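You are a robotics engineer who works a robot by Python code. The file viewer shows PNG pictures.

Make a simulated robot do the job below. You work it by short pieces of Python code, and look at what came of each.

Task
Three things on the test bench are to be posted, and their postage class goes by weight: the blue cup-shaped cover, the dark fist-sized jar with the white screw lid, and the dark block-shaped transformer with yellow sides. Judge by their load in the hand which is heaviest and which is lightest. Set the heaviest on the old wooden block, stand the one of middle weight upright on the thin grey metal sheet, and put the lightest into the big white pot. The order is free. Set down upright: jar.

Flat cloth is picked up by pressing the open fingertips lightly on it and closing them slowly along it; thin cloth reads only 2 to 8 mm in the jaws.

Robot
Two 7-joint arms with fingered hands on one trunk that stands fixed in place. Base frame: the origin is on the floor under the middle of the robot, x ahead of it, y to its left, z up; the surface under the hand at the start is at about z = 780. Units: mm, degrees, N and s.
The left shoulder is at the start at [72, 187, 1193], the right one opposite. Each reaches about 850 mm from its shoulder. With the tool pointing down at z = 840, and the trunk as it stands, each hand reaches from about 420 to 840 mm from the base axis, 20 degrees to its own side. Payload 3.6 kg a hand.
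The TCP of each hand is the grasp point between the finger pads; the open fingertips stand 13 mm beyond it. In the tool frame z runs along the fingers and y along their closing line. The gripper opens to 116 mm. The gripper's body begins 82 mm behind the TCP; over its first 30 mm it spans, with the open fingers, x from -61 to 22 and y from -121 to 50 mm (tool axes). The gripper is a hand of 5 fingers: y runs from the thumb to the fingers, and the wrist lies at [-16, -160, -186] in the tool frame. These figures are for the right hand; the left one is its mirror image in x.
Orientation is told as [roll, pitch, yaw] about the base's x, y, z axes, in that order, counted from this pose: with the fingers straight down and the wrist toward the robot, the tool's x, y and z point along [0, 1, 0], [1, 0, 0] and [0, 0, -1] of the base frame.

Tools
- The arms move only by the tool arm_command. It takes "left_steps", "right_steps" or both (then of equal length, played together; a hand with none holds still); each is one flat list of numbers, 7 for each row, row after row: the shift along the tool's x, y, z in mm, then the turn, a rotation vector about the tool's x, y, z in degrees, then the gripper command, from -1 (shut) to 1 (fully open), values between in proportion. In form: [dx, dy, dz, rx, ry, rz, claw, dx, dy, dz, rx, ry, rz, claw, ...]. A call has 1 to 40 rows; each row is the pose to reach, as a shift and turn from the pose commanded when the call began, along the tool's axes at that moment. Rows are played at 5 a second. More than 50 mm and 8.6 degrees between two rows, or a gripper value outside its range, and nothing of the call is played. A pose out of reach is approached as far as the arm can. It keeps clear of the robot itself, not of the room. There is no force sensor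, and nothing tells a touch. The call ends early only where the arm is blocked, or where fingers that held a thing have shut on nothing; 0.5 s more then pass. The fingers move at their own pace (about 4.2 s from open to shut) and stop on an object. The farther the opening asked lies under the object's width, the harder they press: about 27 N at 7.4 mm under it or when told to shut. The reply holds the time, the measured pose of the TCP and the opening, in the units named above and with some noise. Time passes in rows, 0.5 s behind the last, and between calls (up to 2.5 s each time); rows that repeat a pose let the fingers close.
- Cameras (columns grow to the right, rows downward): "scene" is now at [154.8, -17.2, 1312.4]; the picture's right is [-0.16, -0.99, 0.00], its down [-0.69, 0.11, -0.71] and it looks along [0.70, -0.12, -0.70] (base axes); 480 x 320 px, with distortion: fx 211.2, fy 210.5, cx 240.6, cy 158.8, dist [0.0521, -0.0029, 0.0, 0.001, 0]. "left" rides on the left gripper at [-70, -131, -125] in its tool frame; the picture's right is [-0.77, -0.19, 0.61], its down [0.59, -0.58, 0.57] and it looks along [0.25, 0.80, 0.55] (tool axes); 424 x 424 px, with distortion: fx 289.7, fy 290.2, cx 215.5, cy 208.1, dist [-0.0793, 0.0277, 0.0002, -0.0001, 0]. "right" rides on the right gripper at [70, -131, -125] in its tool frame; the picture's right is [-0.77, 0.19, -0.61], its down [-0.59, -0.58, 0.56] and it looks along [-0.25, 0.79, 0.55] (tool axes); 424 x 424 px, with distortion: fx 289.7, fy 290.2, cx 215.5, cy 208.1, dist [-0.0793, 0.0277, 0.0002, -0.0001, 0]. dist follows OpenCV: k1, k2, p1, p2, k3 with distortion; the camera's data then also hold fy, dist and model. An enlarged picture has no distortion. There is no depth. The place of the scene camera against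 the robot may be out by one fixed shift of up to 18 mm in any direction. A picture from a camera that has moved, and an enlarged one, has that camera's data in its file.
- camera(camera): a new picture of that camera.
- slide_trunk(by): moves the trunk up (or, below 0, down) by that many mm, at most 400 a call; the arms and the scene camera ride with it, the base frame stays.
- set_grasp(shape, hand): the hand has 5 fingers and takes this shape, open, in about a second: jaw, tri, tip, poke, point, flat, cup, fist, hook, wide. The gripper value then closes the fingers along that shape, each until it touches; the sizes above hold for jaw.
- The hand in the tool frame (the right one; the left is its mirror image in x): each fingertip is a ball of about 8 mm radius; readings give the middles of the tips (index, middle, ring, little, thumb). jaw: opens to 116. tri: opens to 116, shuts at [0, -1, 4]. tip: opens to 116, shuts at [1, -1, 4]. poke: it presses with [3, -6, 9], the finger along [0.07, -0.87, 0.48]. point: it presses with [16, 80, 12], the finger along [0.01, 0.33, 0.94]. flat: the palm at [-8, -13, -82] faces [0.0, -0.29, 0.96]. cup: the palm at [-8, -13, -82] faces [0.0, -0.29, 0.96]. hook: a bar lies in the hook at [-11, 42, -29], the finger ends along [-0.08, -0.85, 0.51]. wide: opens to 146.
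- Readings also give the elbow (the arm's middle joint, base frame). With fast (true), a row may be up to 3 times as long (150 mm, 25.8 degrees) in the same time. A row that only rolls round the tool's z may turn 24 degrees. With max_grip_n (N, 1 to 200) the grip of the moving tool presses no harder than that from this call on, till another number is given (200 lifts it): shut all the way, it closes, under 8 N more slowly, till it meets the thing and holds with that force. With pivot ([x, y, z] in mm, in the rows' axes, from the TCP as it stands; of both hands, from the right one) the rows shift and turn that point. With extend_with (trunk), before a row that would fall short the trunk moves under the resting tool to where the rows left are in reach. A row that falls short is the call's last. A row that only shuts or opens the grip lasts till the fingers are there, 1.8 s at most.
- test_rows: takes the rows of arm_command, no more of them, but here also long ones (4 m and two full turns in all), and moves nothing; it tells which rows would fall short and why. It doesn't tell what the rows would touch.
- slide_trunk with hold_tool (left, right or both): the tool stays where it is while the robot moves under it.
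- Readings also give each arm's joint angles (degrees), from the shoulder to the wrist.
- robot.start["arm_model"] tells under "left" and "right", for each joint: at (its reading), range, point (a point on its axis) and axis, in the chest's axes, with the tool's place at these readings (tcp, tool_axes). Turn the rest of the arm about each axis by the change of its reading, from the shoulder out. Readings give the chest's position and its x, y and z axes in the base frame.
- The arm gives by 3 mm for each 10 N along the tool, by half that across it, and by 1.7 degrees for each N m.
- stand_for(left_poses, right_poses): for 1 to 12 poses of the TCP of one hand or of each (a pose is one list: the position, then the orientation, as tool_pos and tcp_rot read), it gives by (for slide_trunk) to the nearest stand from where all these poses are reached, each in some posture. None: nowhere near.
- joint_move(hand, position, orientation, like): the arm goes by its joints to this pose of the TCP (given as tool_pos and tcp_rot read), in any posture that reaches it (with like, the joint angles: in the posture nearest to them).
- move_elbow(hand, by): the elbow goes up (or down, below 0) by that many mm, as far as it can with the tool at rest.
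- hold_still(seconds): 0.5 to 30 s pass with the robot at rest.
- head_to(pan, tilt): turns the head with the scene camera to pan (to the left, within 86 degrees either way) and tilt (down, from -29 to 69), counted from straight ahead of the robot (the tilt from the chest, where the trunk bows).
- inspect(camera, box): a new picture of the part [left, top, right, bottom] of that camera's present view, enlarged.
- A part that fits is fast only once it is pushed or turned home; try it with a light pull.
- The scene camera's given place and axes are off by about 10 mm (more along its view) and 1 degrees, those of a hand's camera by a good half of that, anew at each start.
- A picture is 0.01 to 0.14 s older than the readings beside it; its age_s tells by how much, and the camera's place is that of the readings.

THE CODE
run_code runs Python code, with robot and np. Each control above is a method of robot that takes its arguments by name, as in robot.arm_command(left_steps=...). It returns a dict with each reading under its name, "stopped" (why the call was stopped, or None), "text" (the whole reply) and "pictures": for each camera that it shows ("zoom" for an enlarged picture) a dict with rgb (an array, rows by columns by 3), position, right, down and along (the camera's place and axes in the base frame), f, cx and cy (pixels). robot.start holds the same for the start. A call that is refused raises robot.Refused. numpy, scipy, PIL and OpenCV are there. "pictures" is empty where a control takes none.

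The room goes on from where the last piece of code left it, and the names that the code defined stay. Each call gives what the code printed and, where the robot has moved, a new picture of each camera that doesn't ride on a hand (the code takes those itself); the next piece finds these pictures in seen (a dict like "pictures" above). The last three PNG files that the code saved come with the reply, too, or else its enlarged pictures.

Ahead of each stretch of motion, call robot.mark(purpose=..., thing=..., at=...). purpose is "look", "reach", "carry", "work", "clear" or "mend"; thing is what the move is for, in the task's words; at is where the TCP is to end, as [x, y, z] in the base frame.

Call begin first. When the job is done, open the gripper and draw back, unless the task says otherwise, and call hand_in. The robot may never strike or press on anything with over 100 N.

Request:
begin()

```text
The code runs in /workdir/runs/start0.
clock: 0.0
left_tool_pos: [476.8, 157.9, 1271.8]
left_tcp_rot: [0.1, 0.0, 0.1]
left_gripper_width: 115.8
left_shape: jaw
left_fingertips: [[-8.8, 65.9, 5.4], [9.9, 65.6, 5.3], [27.9, 66.3, 0.3], [44.0, 65.8, -20.1], [-0.3, -66.7, 3.8]]
left_joint angles: [91.1, 64.6, -22.5, 117.5, 74.6, -115.2, 60.3]
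left_elbow: [296.9, 389.3, 1266.8]
right_tool_pos: [536.3, -229.8, 1259.3]
right_tcp_rot: [-0.1, 0.1, 0.0]
right_gripper_width: 115.9
right_shape: jaw
right_fingertips: [[8.5, 65.6, 4.7], [-9.8, 66.7, 5.2], [-27.7, 65.3, 0.2], [-44.0, 65.9, -20.5], [-0.7, -66.9, 3.7]]
right_joint angles: [79.0, 65.1, -13.4, 107.3, 65.5, -109.9, 41.6]
right_elbow: [289.2, -407.0, 1221.2]
trunk travel left (down, up): [-370.0, 392.0]
chest position: [31.0, -1.1, 1176.4]
chest axes: [[0.995, -0.0004, -0.1003], [0.0004, 1.0, 0.0], [0.1003, -0.0001, 0.995]]
head pan, tilt: [-9.3, 44.4]
at 0 s; pictures: scene
```

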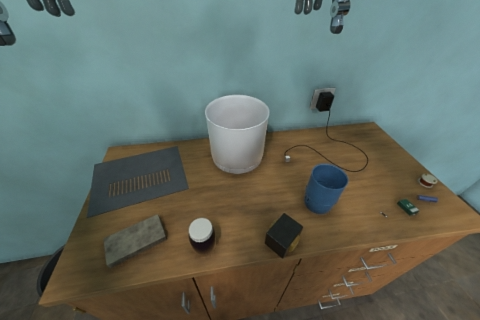

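```python
from PIL import Image
import json
print(robot.start.keys())
print(robot.start['arm_model'])
p=robot.start['pictures']['scene']
print({k:v for k,v in p.items() if k!='rgb'})
Image.fromarray(p['rgb']).resize((1440,960),Image.LANCZOS).save('s.png')
r=robot.inspect(camera='scene',box=[80,130,240,280])
z=r['pictures']['zoom'];print({k:v for k,v in z.items() if k!='rgb'},z['rgb'].shape)
Image.fromarray(z['rgb']).save('z1.png')
r=robot.inspect(camera='scene',box=[240,140,380,270])
z=r['pictures']['zoom']
Image.fromarray(z['rgb']).save('z2.png')
```

```text
dict_keys(['stopped', 'text', 'clock', 'left_tool_pos', 'left_tcp_rot', 'left_gripper_width', 'left_shape', 'left_fingertips', 'left_joint angles', 'left_elbow', 'right_tool_pos', 'right_tcp_rot', 'right_gripper_width', 'right_shape', 'right_fingertips', 'right_joint angles', 'right_elbow', 'trunk travel left (down, up)', 'chest position', 'chest axes', 'head pan, tilt', 'pictures', 'arm_model'])
{'left': {'at': [91.12, 64.6, -22.54, 117.46, 74.61, -115.17, 60.29], 'range': [[-66.0, 170.0], [-23.0, 147.0], [-147.0, 147.0], [2.0, 144.0], [-164.0, 164.0], [-115.0, 115.0], [-172.0, 172.0]], 'point': [[19.6, 124.6, 0.1], [39.7, 186.6, 19.7], [103.0, 252.1, 41.2], [258.5, 389.6, 115.2], [272.3, 328.2, 188.6], [257.1, 174.3, 308.7], [301.4, 174.3, 276.2]], 'axis': [[0.0001, -0.9554, -0.2955], [-0.0199, -0.2954, 0.9552], [-0.6766, -0.6994, -0.2304], [0.6875, -0.4879, -0.5379], [0.0779, 0.786, -0.6133], [-0.5137, -0.4956, -0.7004], [-0.8065, 0.0003, 0.5913]], 'slides': [False, False, False, False, False, False, False], 'tcp': [435.0, 158.0, 139.4], 'tool_axes': [[0.0002, 1.0, -0.0002], [0.995, -0.0002, 0.1002], [0.1002, -0.0002, -0.995]]}, 'right': {'at': [79.03, 65.06, -13.36, 107.34, 65.54, -109.94, 41.58], 'range': [[-66.0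, 170.0], [-23.0, 147.0], [-147.0, 147.0], [2.0, 144.0], [-164.0, 164.0], [-115.0, 115.0], [-172.0, 172.0]], 'point': [[19.6, -124.5, 0.1], [39.3, -187.7, 15.7], [101.0, -257.6, 24.8], [255.1, -408.3, 70.5], [289.4, -367.9, 151.3], [317.0, -245.7, 301.8], [361.3, -245.7, 269.3]], 'axis': [[-0.0001, -0.9553, 0.2956], [-0.1899, -0.2902, -0.9379], [0.6586, -0.7462, 0.0975], [-0.6646, -0.5159, 0.5405], [0.1407, 0.624, 0.7687], [0.3928, -0.7479, 0.5352], [0.8063, 0.0002, -0.5915]], 'slides': [False, False, False, False, False, False, False], 'tcp': [494.9, -229.5, 132.4], 'tool_axes': [[-0.0004, 1.0, -0.0001], [0.995, 0.0004, 0.1], [0.1, -0.0001, -0.995]]}}
{'position': array([ 154.8,  -17.2, 1312.4]), 'right': array([-0.1623, -0.9867,  0.    ]), 'down': array([-0.6912,  0.1137, -0.7136]), 'along': array([ 0.7042, -0.1158, -0.7005]), 'f': 211.2, 'cx': 240.6, 'cy': 158.8, 'fy': 210.5, 'dist': array([ 0.0521, -0.0029,  0.    ,  0.001 ,  0.    ]), 'model': 'radial', 'age_s': 0.031}
{'position': array([ 154.8,  -17.2, 1312.4]), 'right': array([-0.1623, -0.9867,  0.    ]), 'down': array([-0.6912,  0.1137, -0.7136]), 'along': array([ 0.7042, -0.1158, -0.7005]), 'f': 455.0, 'cx': 409.1, 'cy': 62.1, 'age_s': 0.031} (320, 480, 3)
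at 0 s; pictures: s.png, z1.png, z2.png
```

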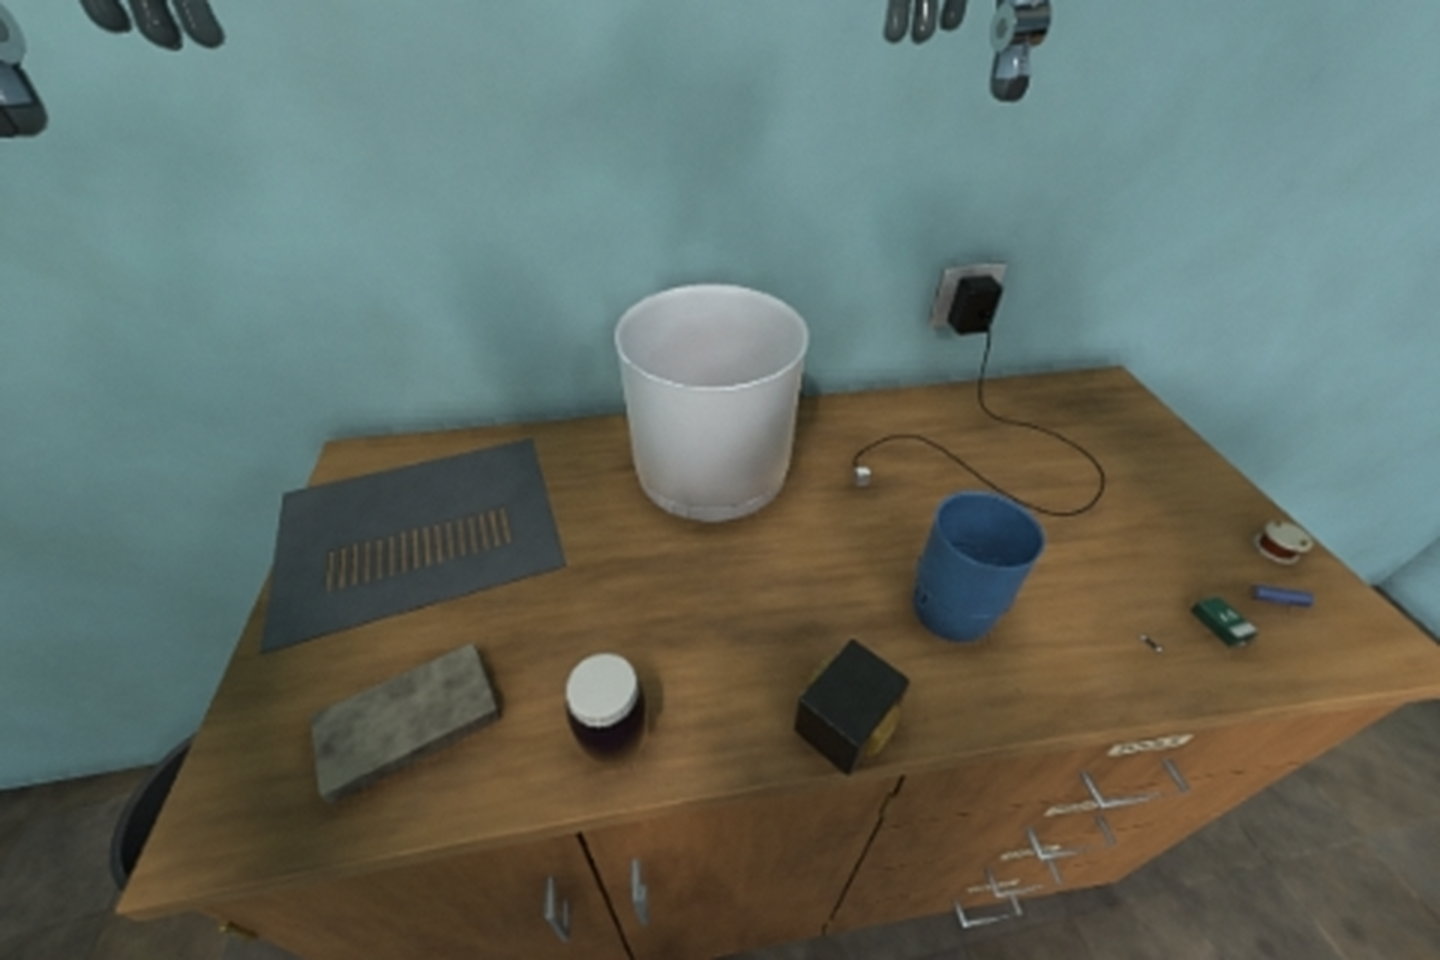

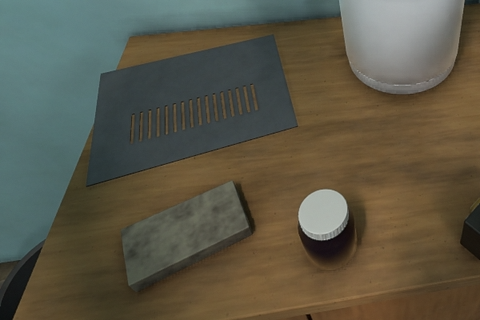

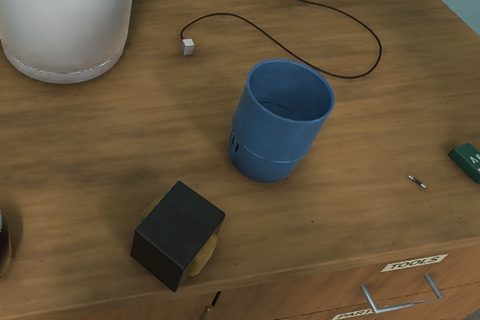

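```python
import cv2
def meta(z): return {k:v for k,v in z.items() if k!='rgb'}
def zoom(box,name,cam='scene',s=2):
    z=robot.inspect(camera=cam,box=box)['pictures']['zoom']
    im=Image.fromarray(z['rgb']); im.resize((im.width*s,im.height*s),Image.LANCZOS).save(name)
    z['s']=s
    return z
zj=zoom([162,208,242,262],'zj.png')
zt=zoom([244,208,324,262],'zt.png')
zc=zoom([284,161,368,217],'zc.png')
for z in (zj,zt,zc): print(meta(z),z['rgb'].shape)
```

```text
{'position': array([ 154.8,  -17.2, 1312.4]), 'right': array([-0.1623, -0.9867,  0.    ]), 'down': array([-0.6912,  0.1137, -0.7136]), 'along': array([ 0.7042, -0.1158, -0.7005]), 'f': 1267.4, 'cx': 469.7, 'cy': -293.9, 'age_s': 0.031, 's': 2} (320, 480, 3)
{'position': array([ 154.8,  -17.2, 1312.4]), 'right': array([-0.1623, -0.9867,  0.    ]), 'down': array([-0.6912,  0.1137, -0.7136]), 'along': array([ 0.7042, -0.1158, -0.7005]), 'f': 1263.7, 'cx': -16.7, 'cy': -292.1, 'age_s': 0.031, 's': 2} (320, 480, 3)
{'position': array([ 154.8,  -17.2, 1312.4]), 'right': array([-0.1623, -0.9867,  0.    ]), 'down': array([-0.6912,  0.1137, -0.7136]), 'along': array([ 0.7042, -0.1158, -0.7005]), 'f': 1209.8, 'cx': -241.5, 'cy': -12.3, 'age_s': 0.031, 's': 2} (320, 480, 3)
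at 0 s; pictures: zj.png, zt.png, zc.png
```

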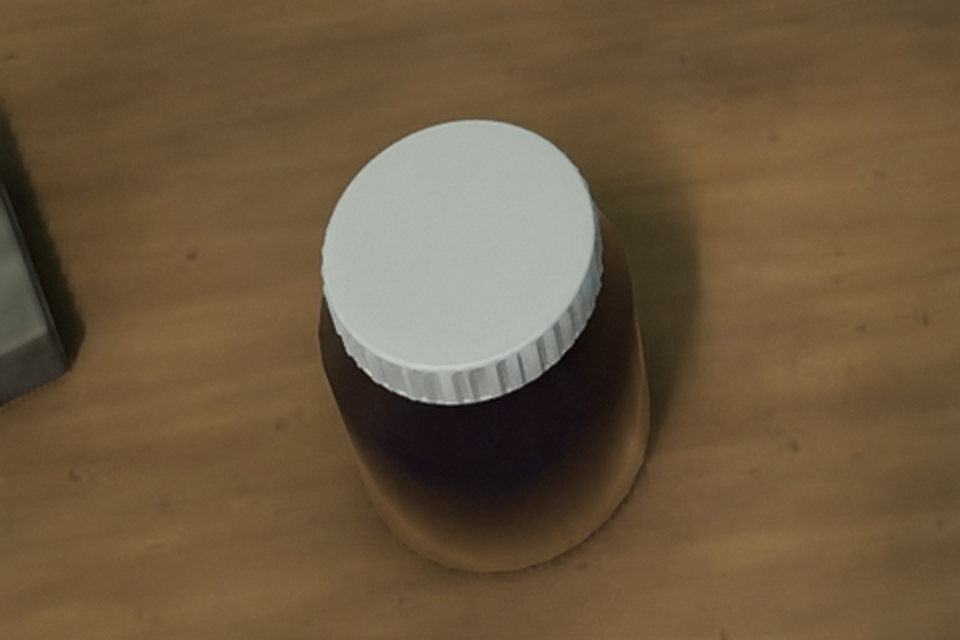

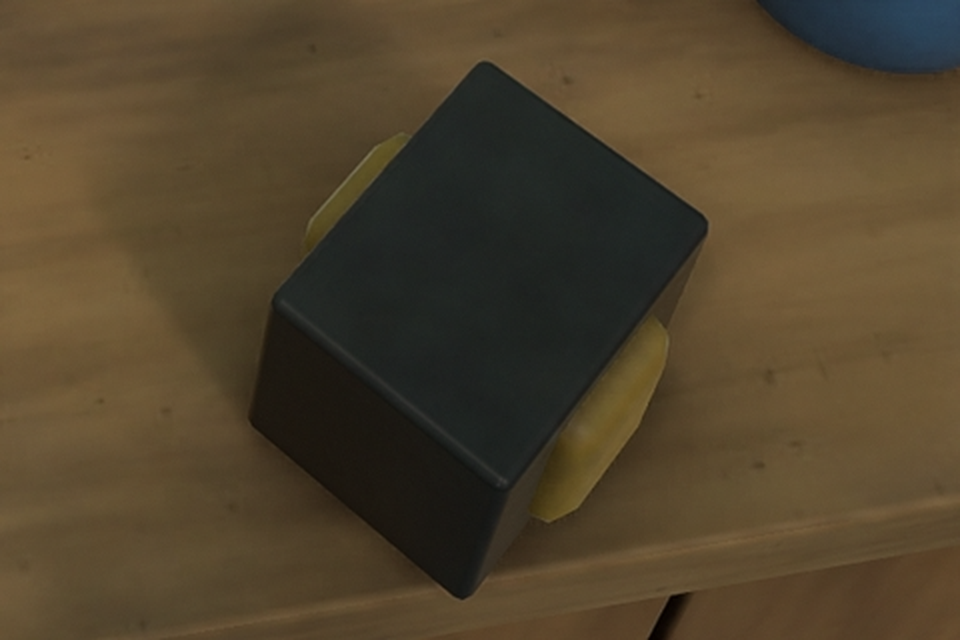

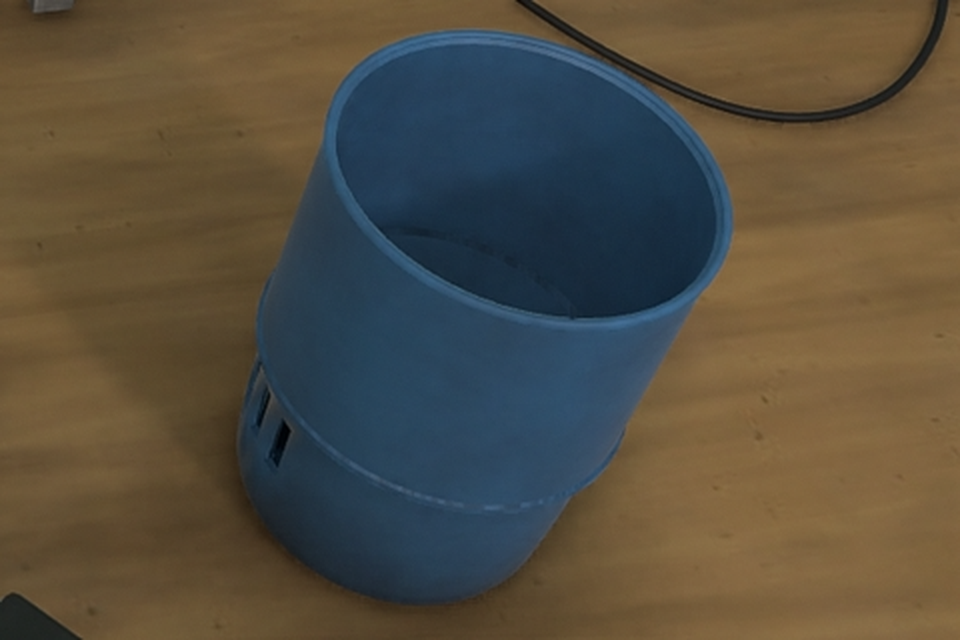

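```python
zp=zoom([175,90,305,177],'zp.png')
zb=zoom([85,205,185,272],'zb.png')
pl=robot.camera(camera='left')['pictures']['left'];pr=robot.camera(camera='right')['pictures']['right']
Image.fromarray(np.hstack([pl['rgb'],pr['rgb']])).resize((1696,848),Image.LANCZOS).save('h.png')
print(meta(pl),meta(pr))
```

```text
{'position': array([ 348. ,   88.7, 1397.3]), 'right': array([-0.1887, -0.7691, -0.6106]), 'down': array([-0.5772,  0.5899, -0.5647]), 'along': array([ 0.7946,  0.2459, -0.5552]), 'f': 289.7, 'cx': 215.5, 'cy': 208.1, 'fy': 290.2, 'dist': array([-0.0793,  0.0277,  0.0002, -0.0001,  0.    ]), 'model': 'radial', 'age_s': 0.043} {'position': array([ 405.7, -160.2, 1384.1]), 'right': array([ 0.188 , -0.7692,  0.6107]), 'down': array([-0.5773, -0.5896, -0.5648]), 'along': array([ 0.7946, -0.2464, -0.5549]), 'f': 289.7, 'cx': 215.5, 'cy': 208.1, 'fy': 290.2, 'dist': array([-0.0793,  0.0277,  0.0002, -0.0001,  0.    ]), 'model': 'radial', 'age_s': 0.032}
at 0 s; pictures: zp.png, zb.png, h.png
```

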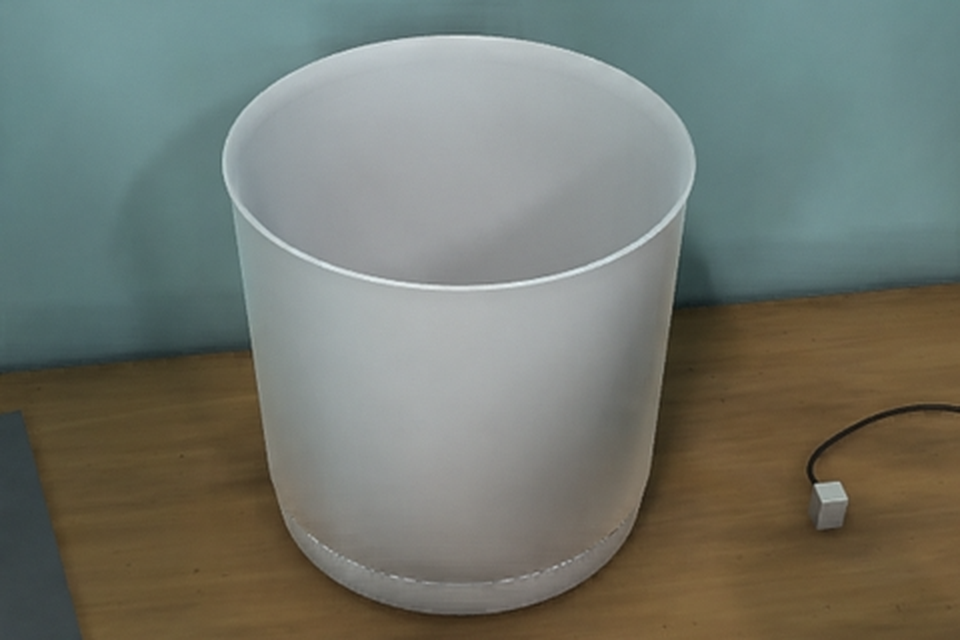

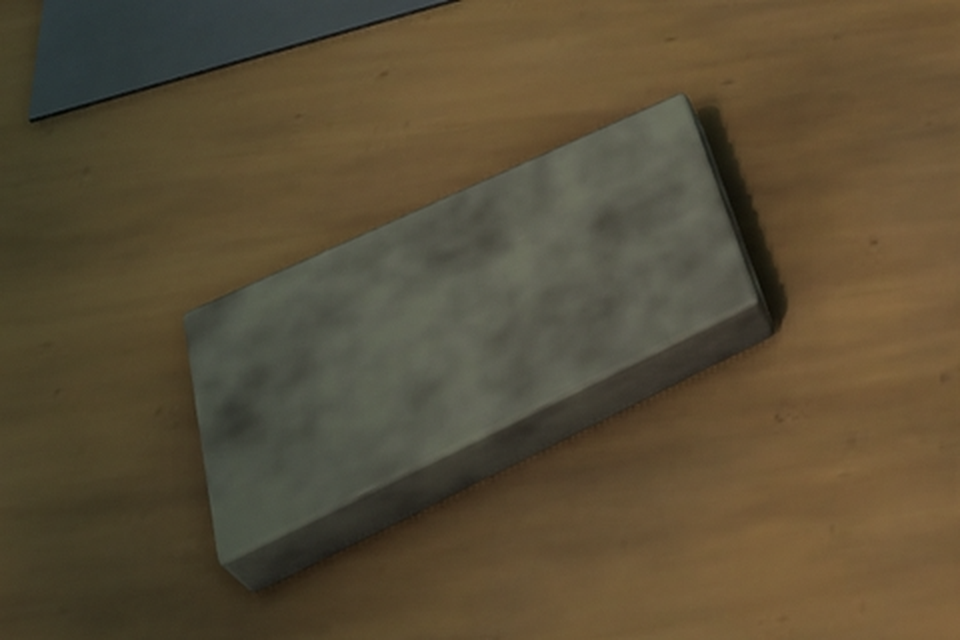

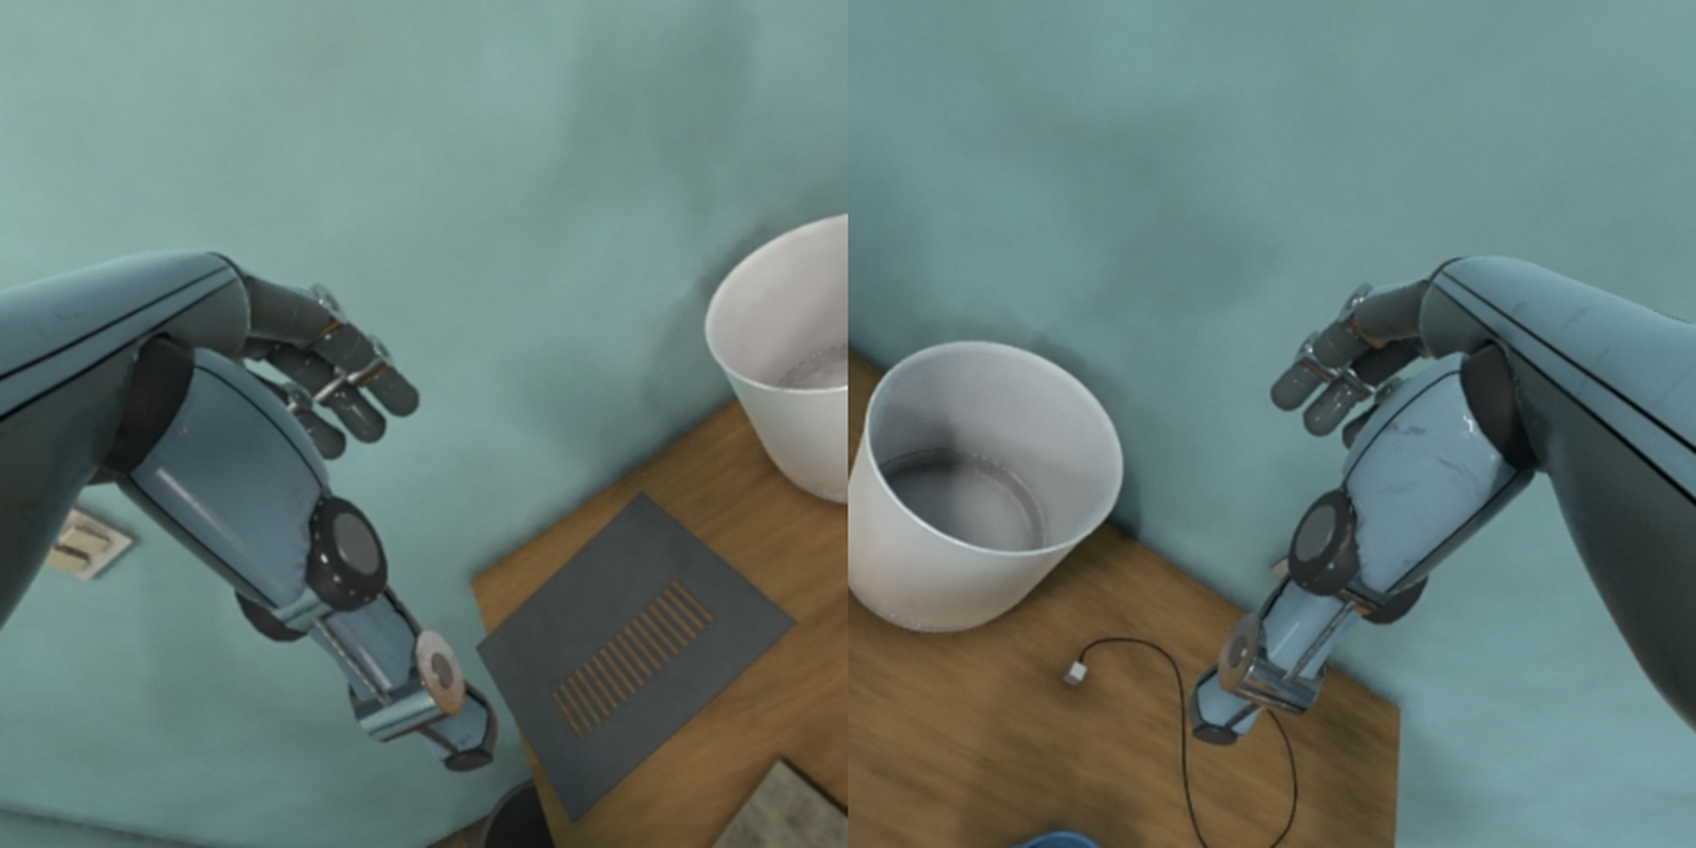

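```python
from scipy.spatial.transform import Rotation as Rot
from scipy.optimize import least_squares
np.set_printoptions(precision=2,suppress=True,linewidth=160)
def ray(p,u,v,s=None):
    s=s or p.get('s',1)
    u=(u+.5)/s-.5; v=(v+.5)/s-.5
    if 'dist' in p:
        K=np.array([[p['f'],0,p['cx']],[0,p.get('fy',p['f']),p['cy']],[0,0,1.]])
        x,y=cv2.undistortPoints(np.array([[[u,v]]],float),K,np.array(p['dist'],float))[0,0]
    else: x=(u-p['cx'])/p['f'];y=(v-p['cy'])/p['f']
    d=p['right']*x+p['down']*y+p['along'];return p['position'],d/np.linalg.norm(d)
def onz(p,u,v,z,s=None):
    o,d=ray(p,u,v,s);return o+d*(z-o[2])/d[2]
def proj(p,P,s=None):
    s=s or p.get('s',1)
    P=np.atleast_2d(P)-p['position']
    c=np.stack([P@p['right'],P@p['down'],P@p['along']],1)
    K=np.array([[p['f'],0,p['cx']],[0,p.get('fy',p['f']),p['cy']],[0,0,1.]])
    uv=cv2.projectPoints(c,np.zeros(3),np.zeros(3),K,np.array(p.get('dist',np.zeros(5)),float))[0][:,0]
    return (uv+.5)*s-.5
def tri(rays):
    A=np.zeros((3,3));b=np.zeros(3)
    for o,d in rays:
        M=np.eye(3)-np.outer(d,d);A+=M;b+=M@o
    X=np.linalg.solve(A,b)
    return X,[np.linalg.norm(np.cross(X-o,d)) for o,d in rays]
ps=robot.start['pictures']['scene']
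print(tri([ray(ps,532,439,3),ray(pl,642,491,2)]))
print(tri([ray(ps,566,566,3),ray(pl,796,622,2)]))
print(tri([ray(ps,283,493,3),ray(pl,476,649,2)]))
print(tri([ray(ps,261,651,3),ray(pl,574,822,2)]))
print('tablecorner',tri([ray(ps,327,441,3),ray(pl,472,580,2)]))
print('block',tri([ray(zb,684,94),ray(pl,780,761,2)]))
print('plug',tri([ray(zp,830,490),ray(pr,1078-848,669,2)]))
print('tablecorner r',tri([ray(ps,1123,366,3),ray(pr,1400-848,708,2)]))
r=robot.camera(camera='scene');print(r.keys());print(r['text'])
```

```text
(array([833.36, 124.28, 755.45]), [np.float64(6.7791370783758484), np.float64(6.779137078375826)])
(array([589.13,  73.05, 780.39]), [np.float64(6.155029603565145), np.float64(6.155029603565208)])
(array([765.78, 411.85, 762.12]), [np.float64(1.7429737715582612), np.float64(1.7429737715582534)])
(array([527.11, 346.23, 788.32]), [np.float64(1.9160281697949753), np.float64(1.9160281697948307)])
tablecorner (array([879.13, 397.7 , 745.38]), [np.float64(0.4847160041993818), np.float64(0.4847160041994368)])
block (array([491.73, 149.75, 806.7 ]), [np.float64(2.9751121850751696), np.float64(2.9751121850751874)])
plug (array([ 703.34, -299.34,  745.49]), [np.float64(8.334102243610397), np.float64(8.334102243610587)])
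tablecorner r (array([ 922.48, -824.86,  700.51]), [np.float64(13.767440801158408), np.float64(13.767440801158404)])
dict_keys(['stopped', 'text', 'taken', 'pictures'])
taken
at 0 s; pictures: none, as the robot has not moved
```

```python
for i in range(5):
    q=robot.camera(camera='right')['pictures']['right'];print(q['position'],q['along'].round(5).tolist(),q['age_s'])
T=780
print('sheet',[onz(ps,u,v,T,3) for u,v in [(532,439),(566,566),(261,651),(283,493)]])
print('sheet L',[onz(pl,u,v,T,2) for u,v in [(642,491),(796,622),(574,822),(476,649)]])
print('table',[onz(ps,u,v,T,3) for u,v in [(327,441),(1123,366),(117,908),(1400,695)]])
print('table L',onz(pl,472,580,T,2),'R',onz(pr,1400-848,708,T,2))
print('plug',onz(zp,830,528,T),onz(pr,1072-848,685,T,2))
def height(p,bot,top):
    B=onz(p,*bot,T);o,d=ray(p,*top)
    t=np.dot((B-o)[:2],d[:2])/np.dot(d[:2],d[:2]);return B,o+d*t
print('block',height(zb,(256,592),(220,562)),height(zb,(773,333),(757,300)))
print('trafo',height(zt,(462,600),(503,487)),height(zt,(249,422),(274,299)))
```

```text
[ 405.7 -160.2 1384.1] [0.7946, -0.2464, -0.5549] 0.032
[ 405.7 -160.2 1384.1] [0.7946, -0.2464, -0.5549] 0.032
[ 405.7 -160.2 1384.1] [0.7946, -0.2464, -0.5549] 0.032
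[ 405.7 -160.2 1384.1] [0.7946, -0.2464, -0.5549] 0.032
[ 405.7 -160.2 1384.1] [0.7946, -0.2464, -0.5549] 0.032
sheet [array([798.53, 123.16, 780.  ]), array([585.65,  78.24, 780.  ]), array([533.76, 350.12, 780.  ]), array([746.57, 396.32, 780.  ])]
sheet L [array([818.93, 117.38, 780.  ]), array([592.55,  67.65, 780.  ]), array([528.66, 351.53, 780.  ]), array([753.3, 404.3, 780. ])]
table [array([834.69, 372.78, 780.  ]), array([ 821.76, -703.96,  780.  ]), array([340.9 , 372.91, 780.  ]), array([ 334.49, -630.77,  780.  ])]
table L [851.14 380.89 780.  ] R [ 860.78 -762.27  780.  ]
plug [ 648.05 -266.74  780.  ] [ 666.56 -300.66  780.  ]
block (array([381.88, 250.09, 780.  ]), array([381.78, 250.18, 800.31])) (array([428.85, 129.44, 780.  ]), array([429.02, 129.12, 798.89]))
trafo (array([ 334.22, -148.8 ,  780.  ]), array([ 334.14, -148.91,  835.33])) (array([ 377.1 , -114.88,  780.  ]), array([ 376.88, -115.39,  836.4 ]))
at 0 s; pictures: none, as the robot has not moved
```

```python
def patch(cam,u,v,half=18):
    if cam=='scene': box=[u-half*1.5,v-half,u+half*1.5,v+half];W,H=480,320
    else: box=[u-half,v-half,u+half,v+half];W,H=424,424
    dx=max(0,-box[0])-max(0,box[2]-W);dy=max(0,-box[1])-max(0,box[3]-H)
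    box=[int(round(b)) for b in (box[0]+dx,box[1]+dy,box[2]+dx,box[3]+dy)]
    return robot.inspect(camera=cam,box=box)['pictures']['zoom']
def sheet(items,name,ncol=5,sz=300):
    # items: (label,cam,pic,u,v) ; shows 150 px of the zoom round the guess at 2x
    tiles=[];out={}
    for lab,cam,p,u,v in items:
        z=patch(cam,u,v,27 if cam=='scene' else 36)
        o,d=ray(p,u,v,1);c=proj(z,o+500*d,1)[0]
        M=np.array([[2,0,sz/2-2*c[0]],[0,2,sz/2-2*c[1]]],float)
        t=cv2.warpAffine(z['rgb'],M,(sz,sz),flags=cv2.INTER_CUBIC)
        t=np.clip(255*(t/255.)**0.75,0,255).astype(np.uint8)
        cv2.putText(t,lab,(4,14),0,0.5,(255,255,0),1)
        cv2.rectangle(t,(0,0),(sz-1,sz-1),(255,255,255),1)
        k=len(tiles);out[lab]=(z,c,(k%ncol)*sz+sz/2,(k//ncol)*sz+sz/2);tiles.append(t)
    while len(tiles)%ncol: tiles.append(np.zeros_like(tiles[0]))
    Image.fromarray(np.vstack([np.hstack(tiles[i:i+ncol]) for i in range(0,len(tiles),ncol)])).save(name)
    return out
def pick(sh,lab,U,V):
    z,c,x0,y0=sh[lab];return z,c[0]+(U-x0)/2,c[1]+(V-y0)/2
it=[('sA','scene',ps,532/3,439/3),('sB','scene',ps,566/3,566/3),('sC','scene',ps,261/3,651/3),('sD','scene',ps,283/3,493/3),('sTL','scene',ps,327/3,441/3),
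('lA','left',pl,321,245.5),('lB','left',pl,398,311),('lC','left',pl,287,411),('lD','left',pl,238,324),('lTL','left',pl,236,290),
('sTR','scene',ps,1123/3,366/3),('splug','scene',ps,863/3,476/3),('sblk','scene',ps,473/3,645/3),('sFL','scene',ps,39,303),('slt','scene',ps,8,40),
('rTR','right',pr,276,354),('rplug','right',pr,113,337),('lblk','left',pl,390,381),('srt','scene',ps,337,28),('srf','scene',ps,308,10)]
sh0=sheet(it,'c.png')
```

```text
at 0 s; pictures: c.png
```

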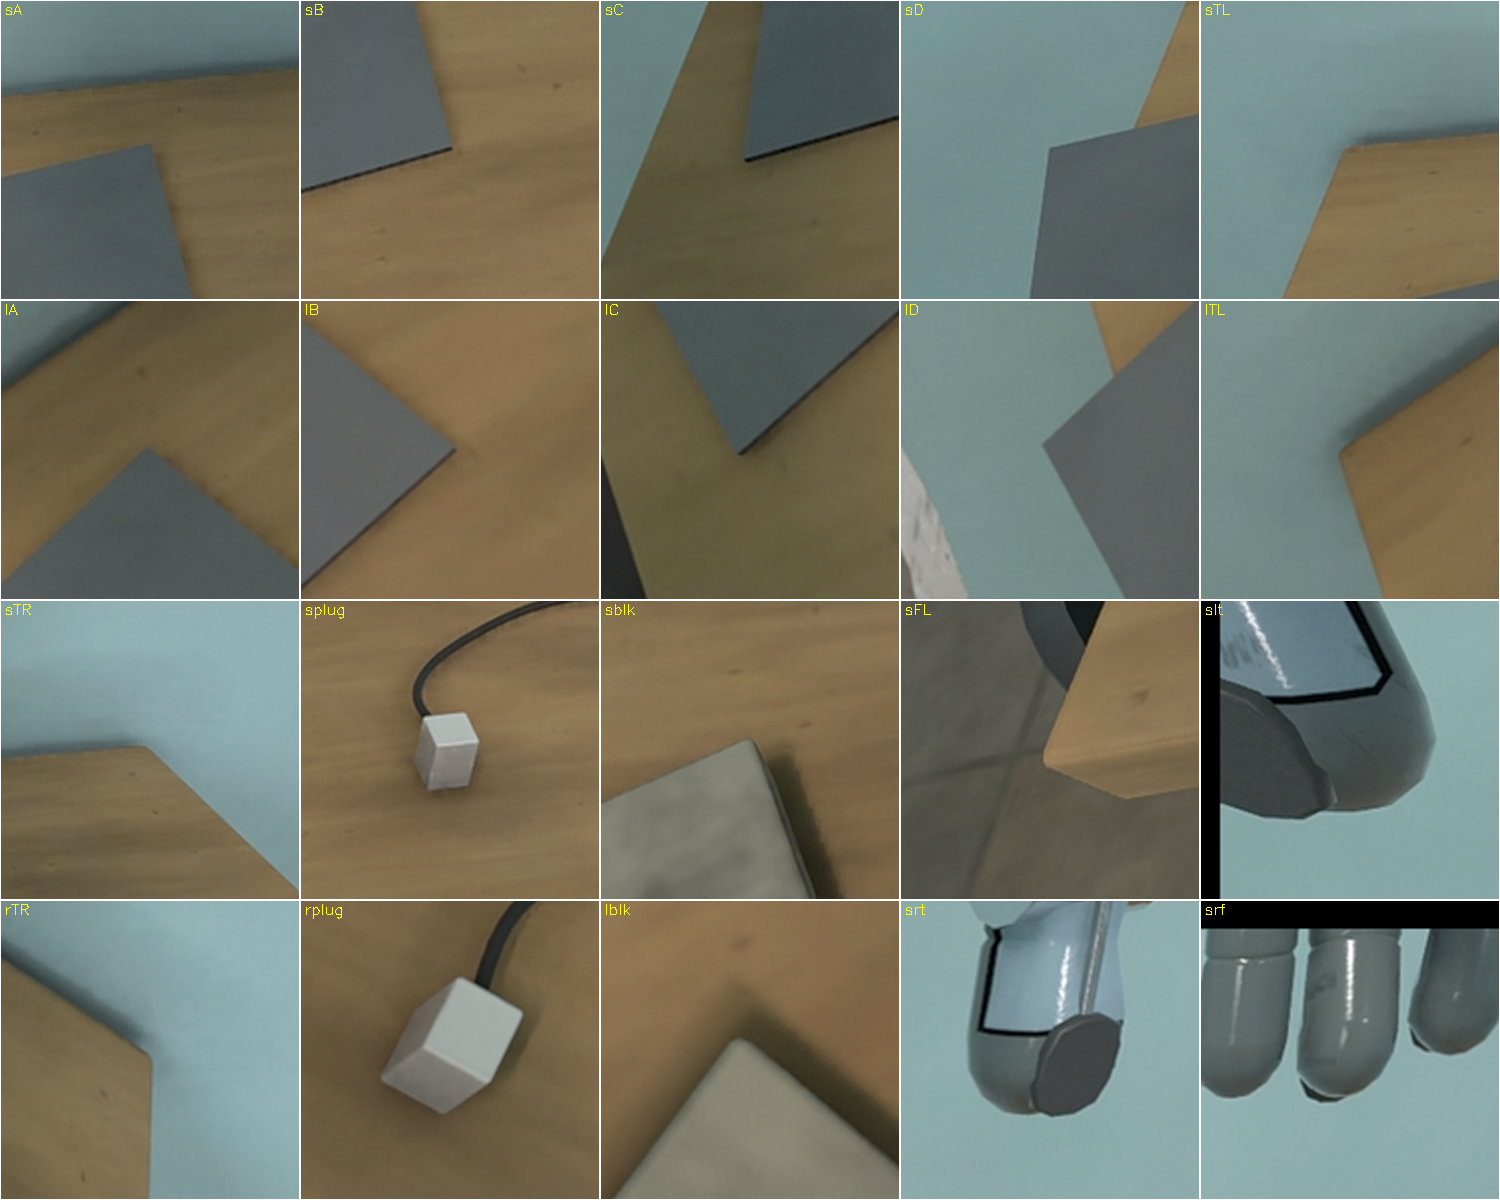

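```python
R0=np.array([[0,1,0],[1,0,0],[0,0,-1.]]).T
def Rm(rpy): return Rot.from_euler('xyz',rpy,degrees=True).as_matrix()@R0
def rpy(R): return Rot.from_matrix(R@R0.T).as_euler('xyz',degrees=True)
def tips(st,h): return np.array(st[h+'_tool_pos'])+np.array(st[h+'_fingertips'])@Rm(st[h+'_tcp_rot']).T
st0=robot.start
def draw_tips(z,P,s=2,rad=8):
    im=cv2.resize(z['rgb'],None,fx=s,fy=s,interpolation=cv2.INTER_CUBIC)
    for X in P:
        uv=proj(z,X,s)[0];dd=(X-z['position'])@z['along']
        cv2.circle(im,(int(uv[0]),int(uv[1])),int(rad*z['f']*s/dd),(255,0,0),1);cv2.circle(im,(int(uv[0]),int(uv[1])),2,(255,0,0),-1)
    return im
za=robot.inspect(camera='scene',box=[0,0,90,60])['pictures']['zoom'];zb2=robot.inspect(camera='scene',box=[280,0,370,60])['pictures']['zoom']
Image.fromarray(np.hstack([draw_tips(za,tips(st0,'left')),draw_tips(zb2,tips(st0,'right'))])).save('a.png')
zl=robot.inspect(camera='left',box=[70,150,320,400])['pictures']['zoom'];zr=robot.inspect(camera='right',box=[100,150,350,400])['pictures']['zoom']
Image.fromarray(np.hstack([draw_tips(zl,tips(st0,'left')),draw_tips(zr,tips(st0,'right'))])).save('b.png')
```

```text
at 0 s; pictures: a.png, b.png
```

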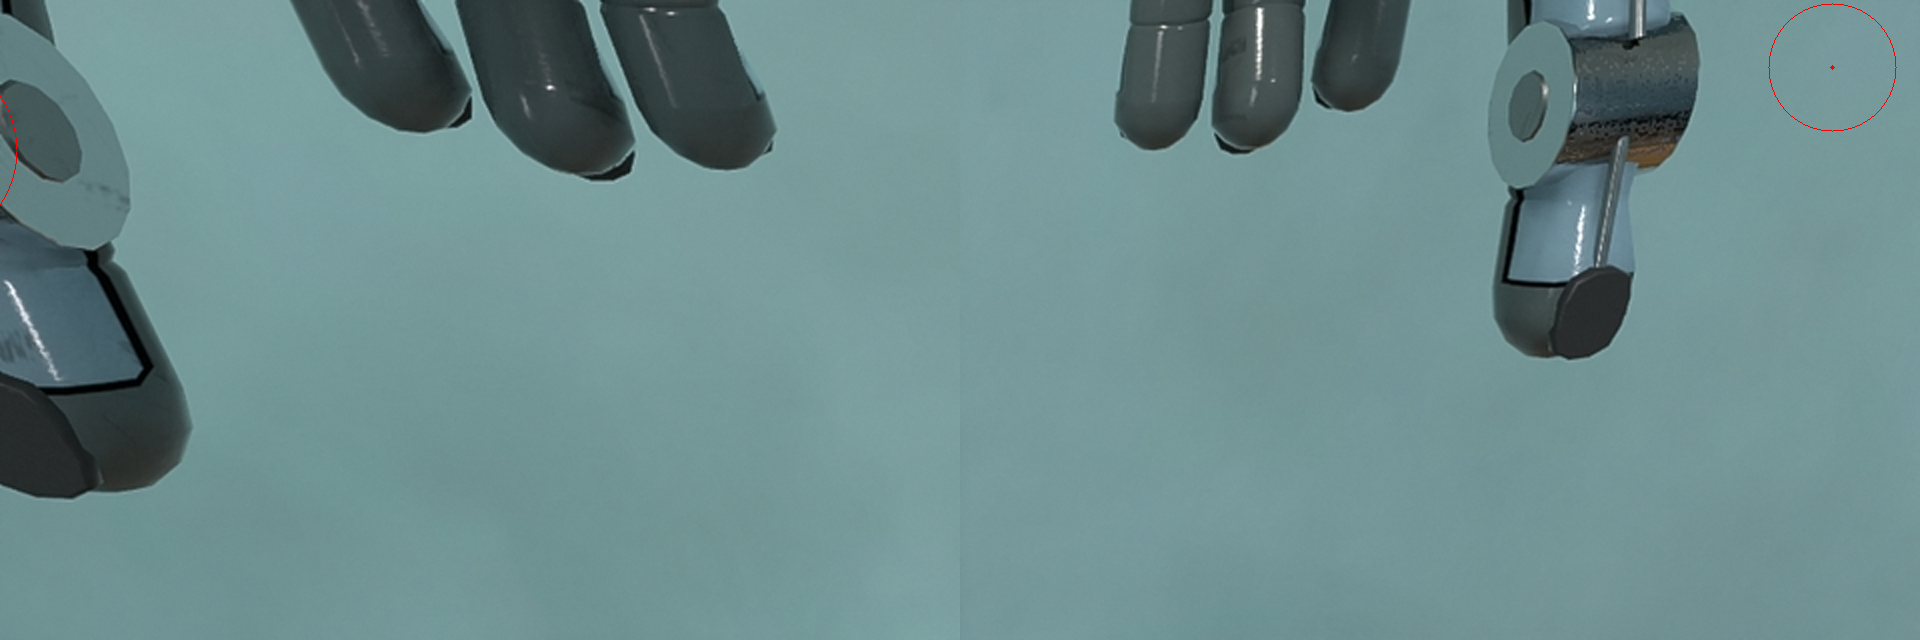

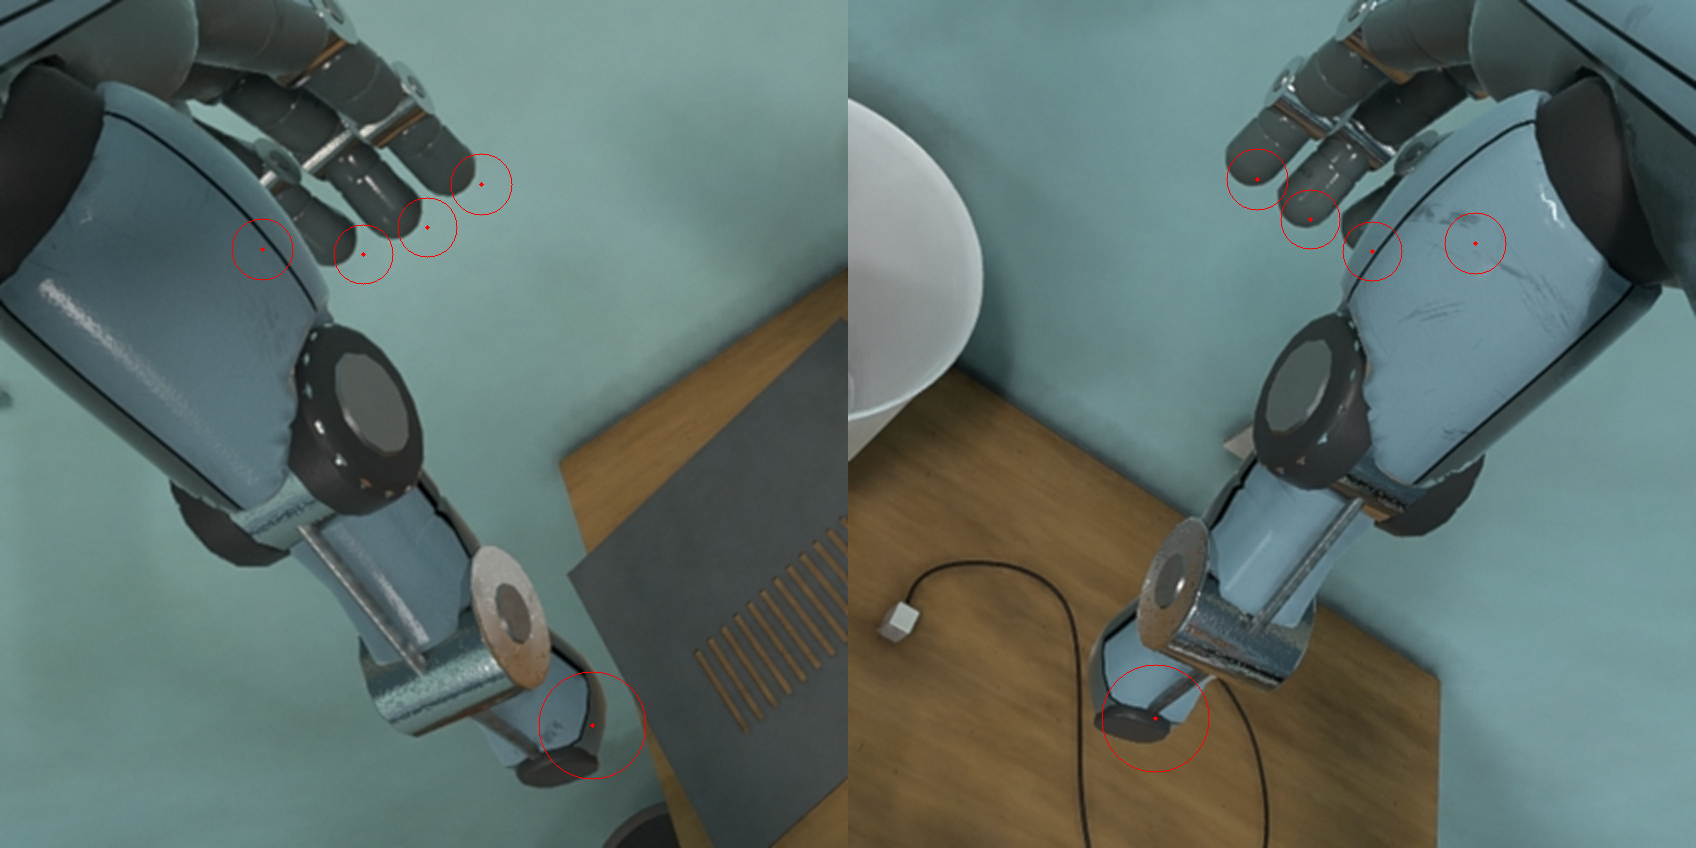

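```python
def Cm(p): return np.stack([p['right'],p['down'],p['along']],1)
CAL={'scene':np.zeros(6),'left':np.zeros(6),'right':np.zeros(6)}
def cor(p,cam,cal=None):
    c=(cal or CAL)[cam];C=Cm(p);C2=C@Rot.from_rotvec(np.radians(c[3:])).as_matrix()
    q=dict(p);q['position']=p['position']+C@c[:3];q['right'],q['down'],q['along']=C2.T;return q
def h2(u,v): return (u+.5)/2-.5,(v+.5)/2-.5
tl=tips(st0,'left');tr=tips(st0,'right')
KN=[] # cam,pic,u,v,X,sigma mm
for X,uv,sg in [(tl[0],(718,120),1),(tl[1],(572,125),1),(tl[2],(408,82),1),(tl[4],(90,410),1.5)]: KN.append(('scene',za,*h2(*uv),X,sg))
for X,uv,sg in [(tr[0],(198,108),1),(tr[1],(297,108),1),(tr[2],(396,68),1),(tr[4],(597,295),1.5)]: KN.append(('scene',zb2,*h2(*uv),X,sg))
for X,uv,sg in [(tl[0],(446,166),.7),(tl[1],(392,208),.7),(tl[2],(326,236),.7),(tl[4],(550,722),1.5)]: KN.append(('left',zl,*h2(*uv),X,sg))
for X,uv,sg in [(tr[0],(407,156),.7),(tr[1],(459,198),.7),(tr[4],(295,678),1.5)]: KN.append(('right',zr,*h2(*uv),X,sg))
LM={ # name: (height above table or None,[obs])
'A':(1.5,[('scene',*pick(sh0,'sA',151,144)),('left',*pick(sh0,'lA',148,447))]),
'B':(1.5,[('scene',*pick(sh0,'sB',452,147)),('left',*pick(sh0,'lB',456,448))]),
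'C':(1.5,[('scene',*pick(sh0,'sC',745,159)),('left',*pick(sh0,'lC',738,453))]),
'D':(1.5,[('scene',*pick(sh0,'sD',1049,148)),('left',*pick(sh0,'lD',1042,444))]),
'TL':(0,[('scene',*pick(sh0,'sTL',1345,147)),('left',*pick(sh0,'lTL',1338,453))]),
'TR':(0,[('scene',*pick(sh0,'sTR',147,745)),('right',*pick(sh0,'rTR',152,1055))]),
'plug':(None,[('scene',*pick(sh0,'splug',451,728)),('right',*pick(sh0,'rplug',474,1029))]),
'blk':(None,[('scene',*pick(sh0,'sblk',751,738)),('left',*pick(sh0,'lblk',738,1036))]),
}
def bundle():
    global CAL,T
    names=list(LM)
    x0=np.concatenate([CAL['scene'],CAL['left'],CAL['right'],[T]]+[onz(cor(LM[n][1][0][1],LM[n][1][0][0]),*LM[n][1][0][2:4],T+(20 if LM[n][0] is None else LM[n][0]),1) for n in names])
    def res(x):
        cal={'scene':x[:6],'left':x[6:12],'right':x[12:18]}
        r=list(x[:3]/14)+list(x[3:6]/.7)+list(x[6:9]/4)+list(x[9:12]/.4)+list(x[12:15]/4)+list(x[15:18]/.4)+[(x[18]-780)/6]
        for cam,p,u,v,X,sg in KN:
            o,d=ray(cor(p,cam,cal),u,v,1);r+=list(np.cross(X-o,d)/sg)
        for i,n in enumerate(names):
            X=x[19+3*i:22+3*i]
            if LM[n][0] is not None: r.append((X[2]-x[18]-LM[n][0])/.7)
            for cam,p,u,v in LM[n][1]:
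                o,d=ray(cor(p,cam,cal),u,v,1);r+=list(np.cross(X-o,d)/(0.4+0.001*np.linalg.norm(X-o)))
        return np.array(r)
    s=least_squares(res,x0,loss='soft_l1',f_scale=2);x=s.x
    CAL={'scene':x[:6],'left':x[6:12],'right':x[12:18]};T=x[18]
    sd=np.sqrt(np.diag(np.linalg.inv(s.jac.T@s.jac)))
    print('cost',s.cost,len(s.fun),'max',np.abs(s.fun).max());print(CAL,T,'sd',sd[:19])
    P={n:x[19+3*i:22+3*i] for i,n in enumerate(names)};print(P);return P
PT=bundle()
print(cor(ps,'scene')['position']-ps['position'])
```

```text
cost 11.285127603101031 118 max 2.3400474374767755
{'scene': array([ 21.4 ,  -5.67, -32.76,   0.09,   0.09,  -0.64]), 'left': array([ 7.02,  4.72,  3.45, -0.02,  0.42,  0.05]), 'right': array([ 1.07,  3.91, -0.56, -0.47, -0.05, -0.16])} 778.2184638078179 sd [2.44 1.7  1.26 0.24 0.23 0.17 1.23 1.28 2.21 0.28 0.26 0.19 1.16 1.34 2.42 0.29 0.26 0.26 5.04]
{'A': array([806.78, 110.3 , 779.72]), 'B': array([583.54,  61.64, 779.67]), 'C': array([522.14, 344.75, 779.7 ]), 'D': array([745.61, 393.69, 779.75]), 'TL': array([840.13, 372.68, 778.25]), 'TR': array([ 849.93, -769.4 ,  778.2 ]), 'plug': array([ 667.62, -302.47,  793.32]), 'blk': array([490.38, 143.51, 796.61])}
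[-22.63 -17.97  26.99]
at 0 s; pictures: none, as the robot has not moved
```

```python
def circ(p,pts,z):
    P=np.array([onz(p,u,v,z)[:2] for u,v in pts])
    s=least_squares(lambda x:np.linalg.norm(P-x[:2],axis=1)-x[2],[*P.mean(0),40]);return s.x,np.abs(s.fun).max()
def cyl(p,top,bot,hb=0,h0=80):
    def res(x):
        A=np.array([onz(p,u,v,T+x[2])[:2] for u,v in top]);B=np.array([onz(p,u,v,T+hb)[:2] for u,v in bot])
        return np.r_[np.linalg.norm(A-x[:2],axis=1)-x[3],np.linalg.norm(B-x[:2],axis=1)-x[4]]
    c,_=circ(p,top,T+h0);s=least_squares(res,[c[0],c[1],h0,c[2],c[2]]);return s.x,np.abs(s.fun).max()
jar_top=[(478,120),(560,152),(596,230),(560,310),(500,353),(440,367),(370,345),(323,265),(350,185),(410,135)]
jar_bot=[(400,535),(445,565),(490,573),(550,560),(600,525),(635,480)]
cup_top=[(470,30),(600,60),(700,140),(733,220),(700,292),(590,329),(480,305),(380,245),(326,140),(370,57)]
cup_bot=[(255,510),(300,562),(360,594),(420,604),(480,594),(520,568)]
pot_top=[(460,35),(600,62),(680,120),(696,165),(660,232),(570,277),(465,290),(350,275),(260,230),(222,162),(250,105),(340,53)]
pot_bot=[(295,545),(340,585),(400,607),(465,614),(540,602),(600,570),(630,532)]
def measure():
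    c=lambda p:cor(p,'scene')
    print('jar',cyl(c(zj),jar_top,jar_bot,3));print('cup',cyl(c(zc),cup_top,cup_bot,3));print('pot',cyl(c(zp),pot_top,pot_bot,0,200))
    print('block',height(c(zb),(256,592),(220,562)),height(c(zb),(773,333),(757,300)))
    print('trafo',height(c(zt),(462,600),(503,487)),height(c(zt),(249,422),(274,299)))
    h=height(c(zt),(462,600),(503,487))[1][2]
    Q=np.array([onz(c(zt),u,v,h) for u,v in [(485,58),(711,224),(504,490),(271,299)]]);print(Q,Q.mean(0),[ (np.linalg.norm(Q[i]-Q[i-1]),np.degrees(np.arctan2(*(Q[i]-Q[i-1])[1::-1]))) for i in range(4)])
    h=height(c(zb),(256,592),(220,562))[1][2]
    Q=np.array([onz(c(zb),u,v,h) for u,v in [(685,93),(758,300),(220,563),(184,317)]]);print(Q,Q.mean(0),[ (np.linalg.norm(Q[i]-Q[i-1]),np.degrees(np.arctan2(*(Q[i]-Q[i-1])[1::-1]))) for i in range(4)])
    print('edge',onz(c(zt),200,630,T),onz(c(zt),950,497,T))
measure()
rim_r=[(975-848,341),(1060-848,364),(1123-848,465),(1095-848,527),(1025-848,554),(940-848,533),(880-848,472),(865-848,420),(890-848,368)]
rim_l=[(840,215),(770,241),(720,287),(705,328),(730,368),(790,390),(840,391)]
for h in (180,190,200,210,220): print(h,circ(cor(zp,'scene'),pot_top,T+h),circ(dict(cor(pr,'right'),s=2),rim_r,T+h),circ(dict(cor(pl,'left'),s=2),rim_l,T+h))
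```

```text
jar (array([388.96,  16.76,  90.2 ,  26.36,  31.2 ]), np.float64(0.6478792175920773))
cup (array([ 466.95, -333.45,  130.  ,   46.28,   39.89]), np.float64(0.46366725506594264))
pot (array([ 720.57, -120.04,  197.23,  102.55,   95.8 ]), np.float64(0.8757829533384864))
block (array([368.61, 241.67, 778.22]), array([368.41, 241.85, 799.75])) (array([419.35, 115.74, 778.22]), array([419.45, 115.55, 798.23]))
trafo (array([ 322.73, -178.15,  778.22]), array([ 322.9 , -177.92,  835.98])) (array([ 367.66, -141.95,  778.22]), array([ 367.62, -142.03,  837.34]))
[[ 417.11 -203.54  835.98]
 [ 370.6  -239.55  835.98]
 [ 322.3  -177.94  835.98]
 [ 368.36 -141.69  835.98]] [ 369.59 -190.68  835.98] [(np.float64(78.75594682966783), np.float64(-51.75056769420882)), (np.float64(58.82185648388564), np.float64(-142.25280937115565)), (np.float64(78.29072756073231), np.float64(128.0933756935934)), (np.float64(58.60637769182283), np.float64(38.20045008717264))]
[[488.16 142.3  799.75]
 [418.6  114.85 799.75]
 [368.16 241.78 799.75]
 [437.32 269.28 799.75]] [428.06 192.05 799.75] [(np.float64(136.7789217871709), np.float64(-68.18242010795491)), (np.float64(74.77654564306143), np.float64(-158.46581537957812)), (np.float64(136.58286420075058), np.float64(111.6733864808921)), (np.float64(74.4321019815091), np.float64(21.6841268838115))]
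edge [ 325.28 -121.04  778.22] [ 327.57 -291.78  778.22]
180 (array([ 748.4 , -124.27,  107.4 ]), np.float64(0.917144998410663)) (array([ 735.53, -118.46,  106.58]), np.float64(1.8618542258005846)) (array([ 732.89, -128.79,  106.  ]), np.float64(1.7837122300535384))
190 (array([ 732.24, -121.94,  104.58]), np.float64(0.8930840059462639)) (array([ 727.7 , -119.52,  104.07]), np.float64(1.8180082987449424)) (array([ 723.91, -123.78,  103.54]), np.float64(1.7422514700775906))
200 (array([ 716.07, -119.6 ,  101.77]), np.float64(0.8690230133844494)) (array([ 719.87, -120.57,  101.56]), np.float64(1.774162372373027)) (array([ 714.93, -118.77,  101.07]), np.float64(1.7007907009652143))
210 (array([ 699.9 , -117.26,   98.95]), np.float64(0.8449620201269994)) (array([ 712.05, -121.62,   99.05]), np.float64(1.7303164465921839)) (array([ 705.96, -113.75,   98.61]), np.float64(1.6593299487647357))
220 (array([ 683.74, -114.92,   96.13]), np.float64(0.8209010282054834)) (array([ 704.22, -122.68,   96.54]), np.float64(1.686470521215881)) (array([ 696.98, -108.74,   96.14]), np.float64(1.6178691767437812))
at 0 s; pictures: none, as the robot has not moved
```

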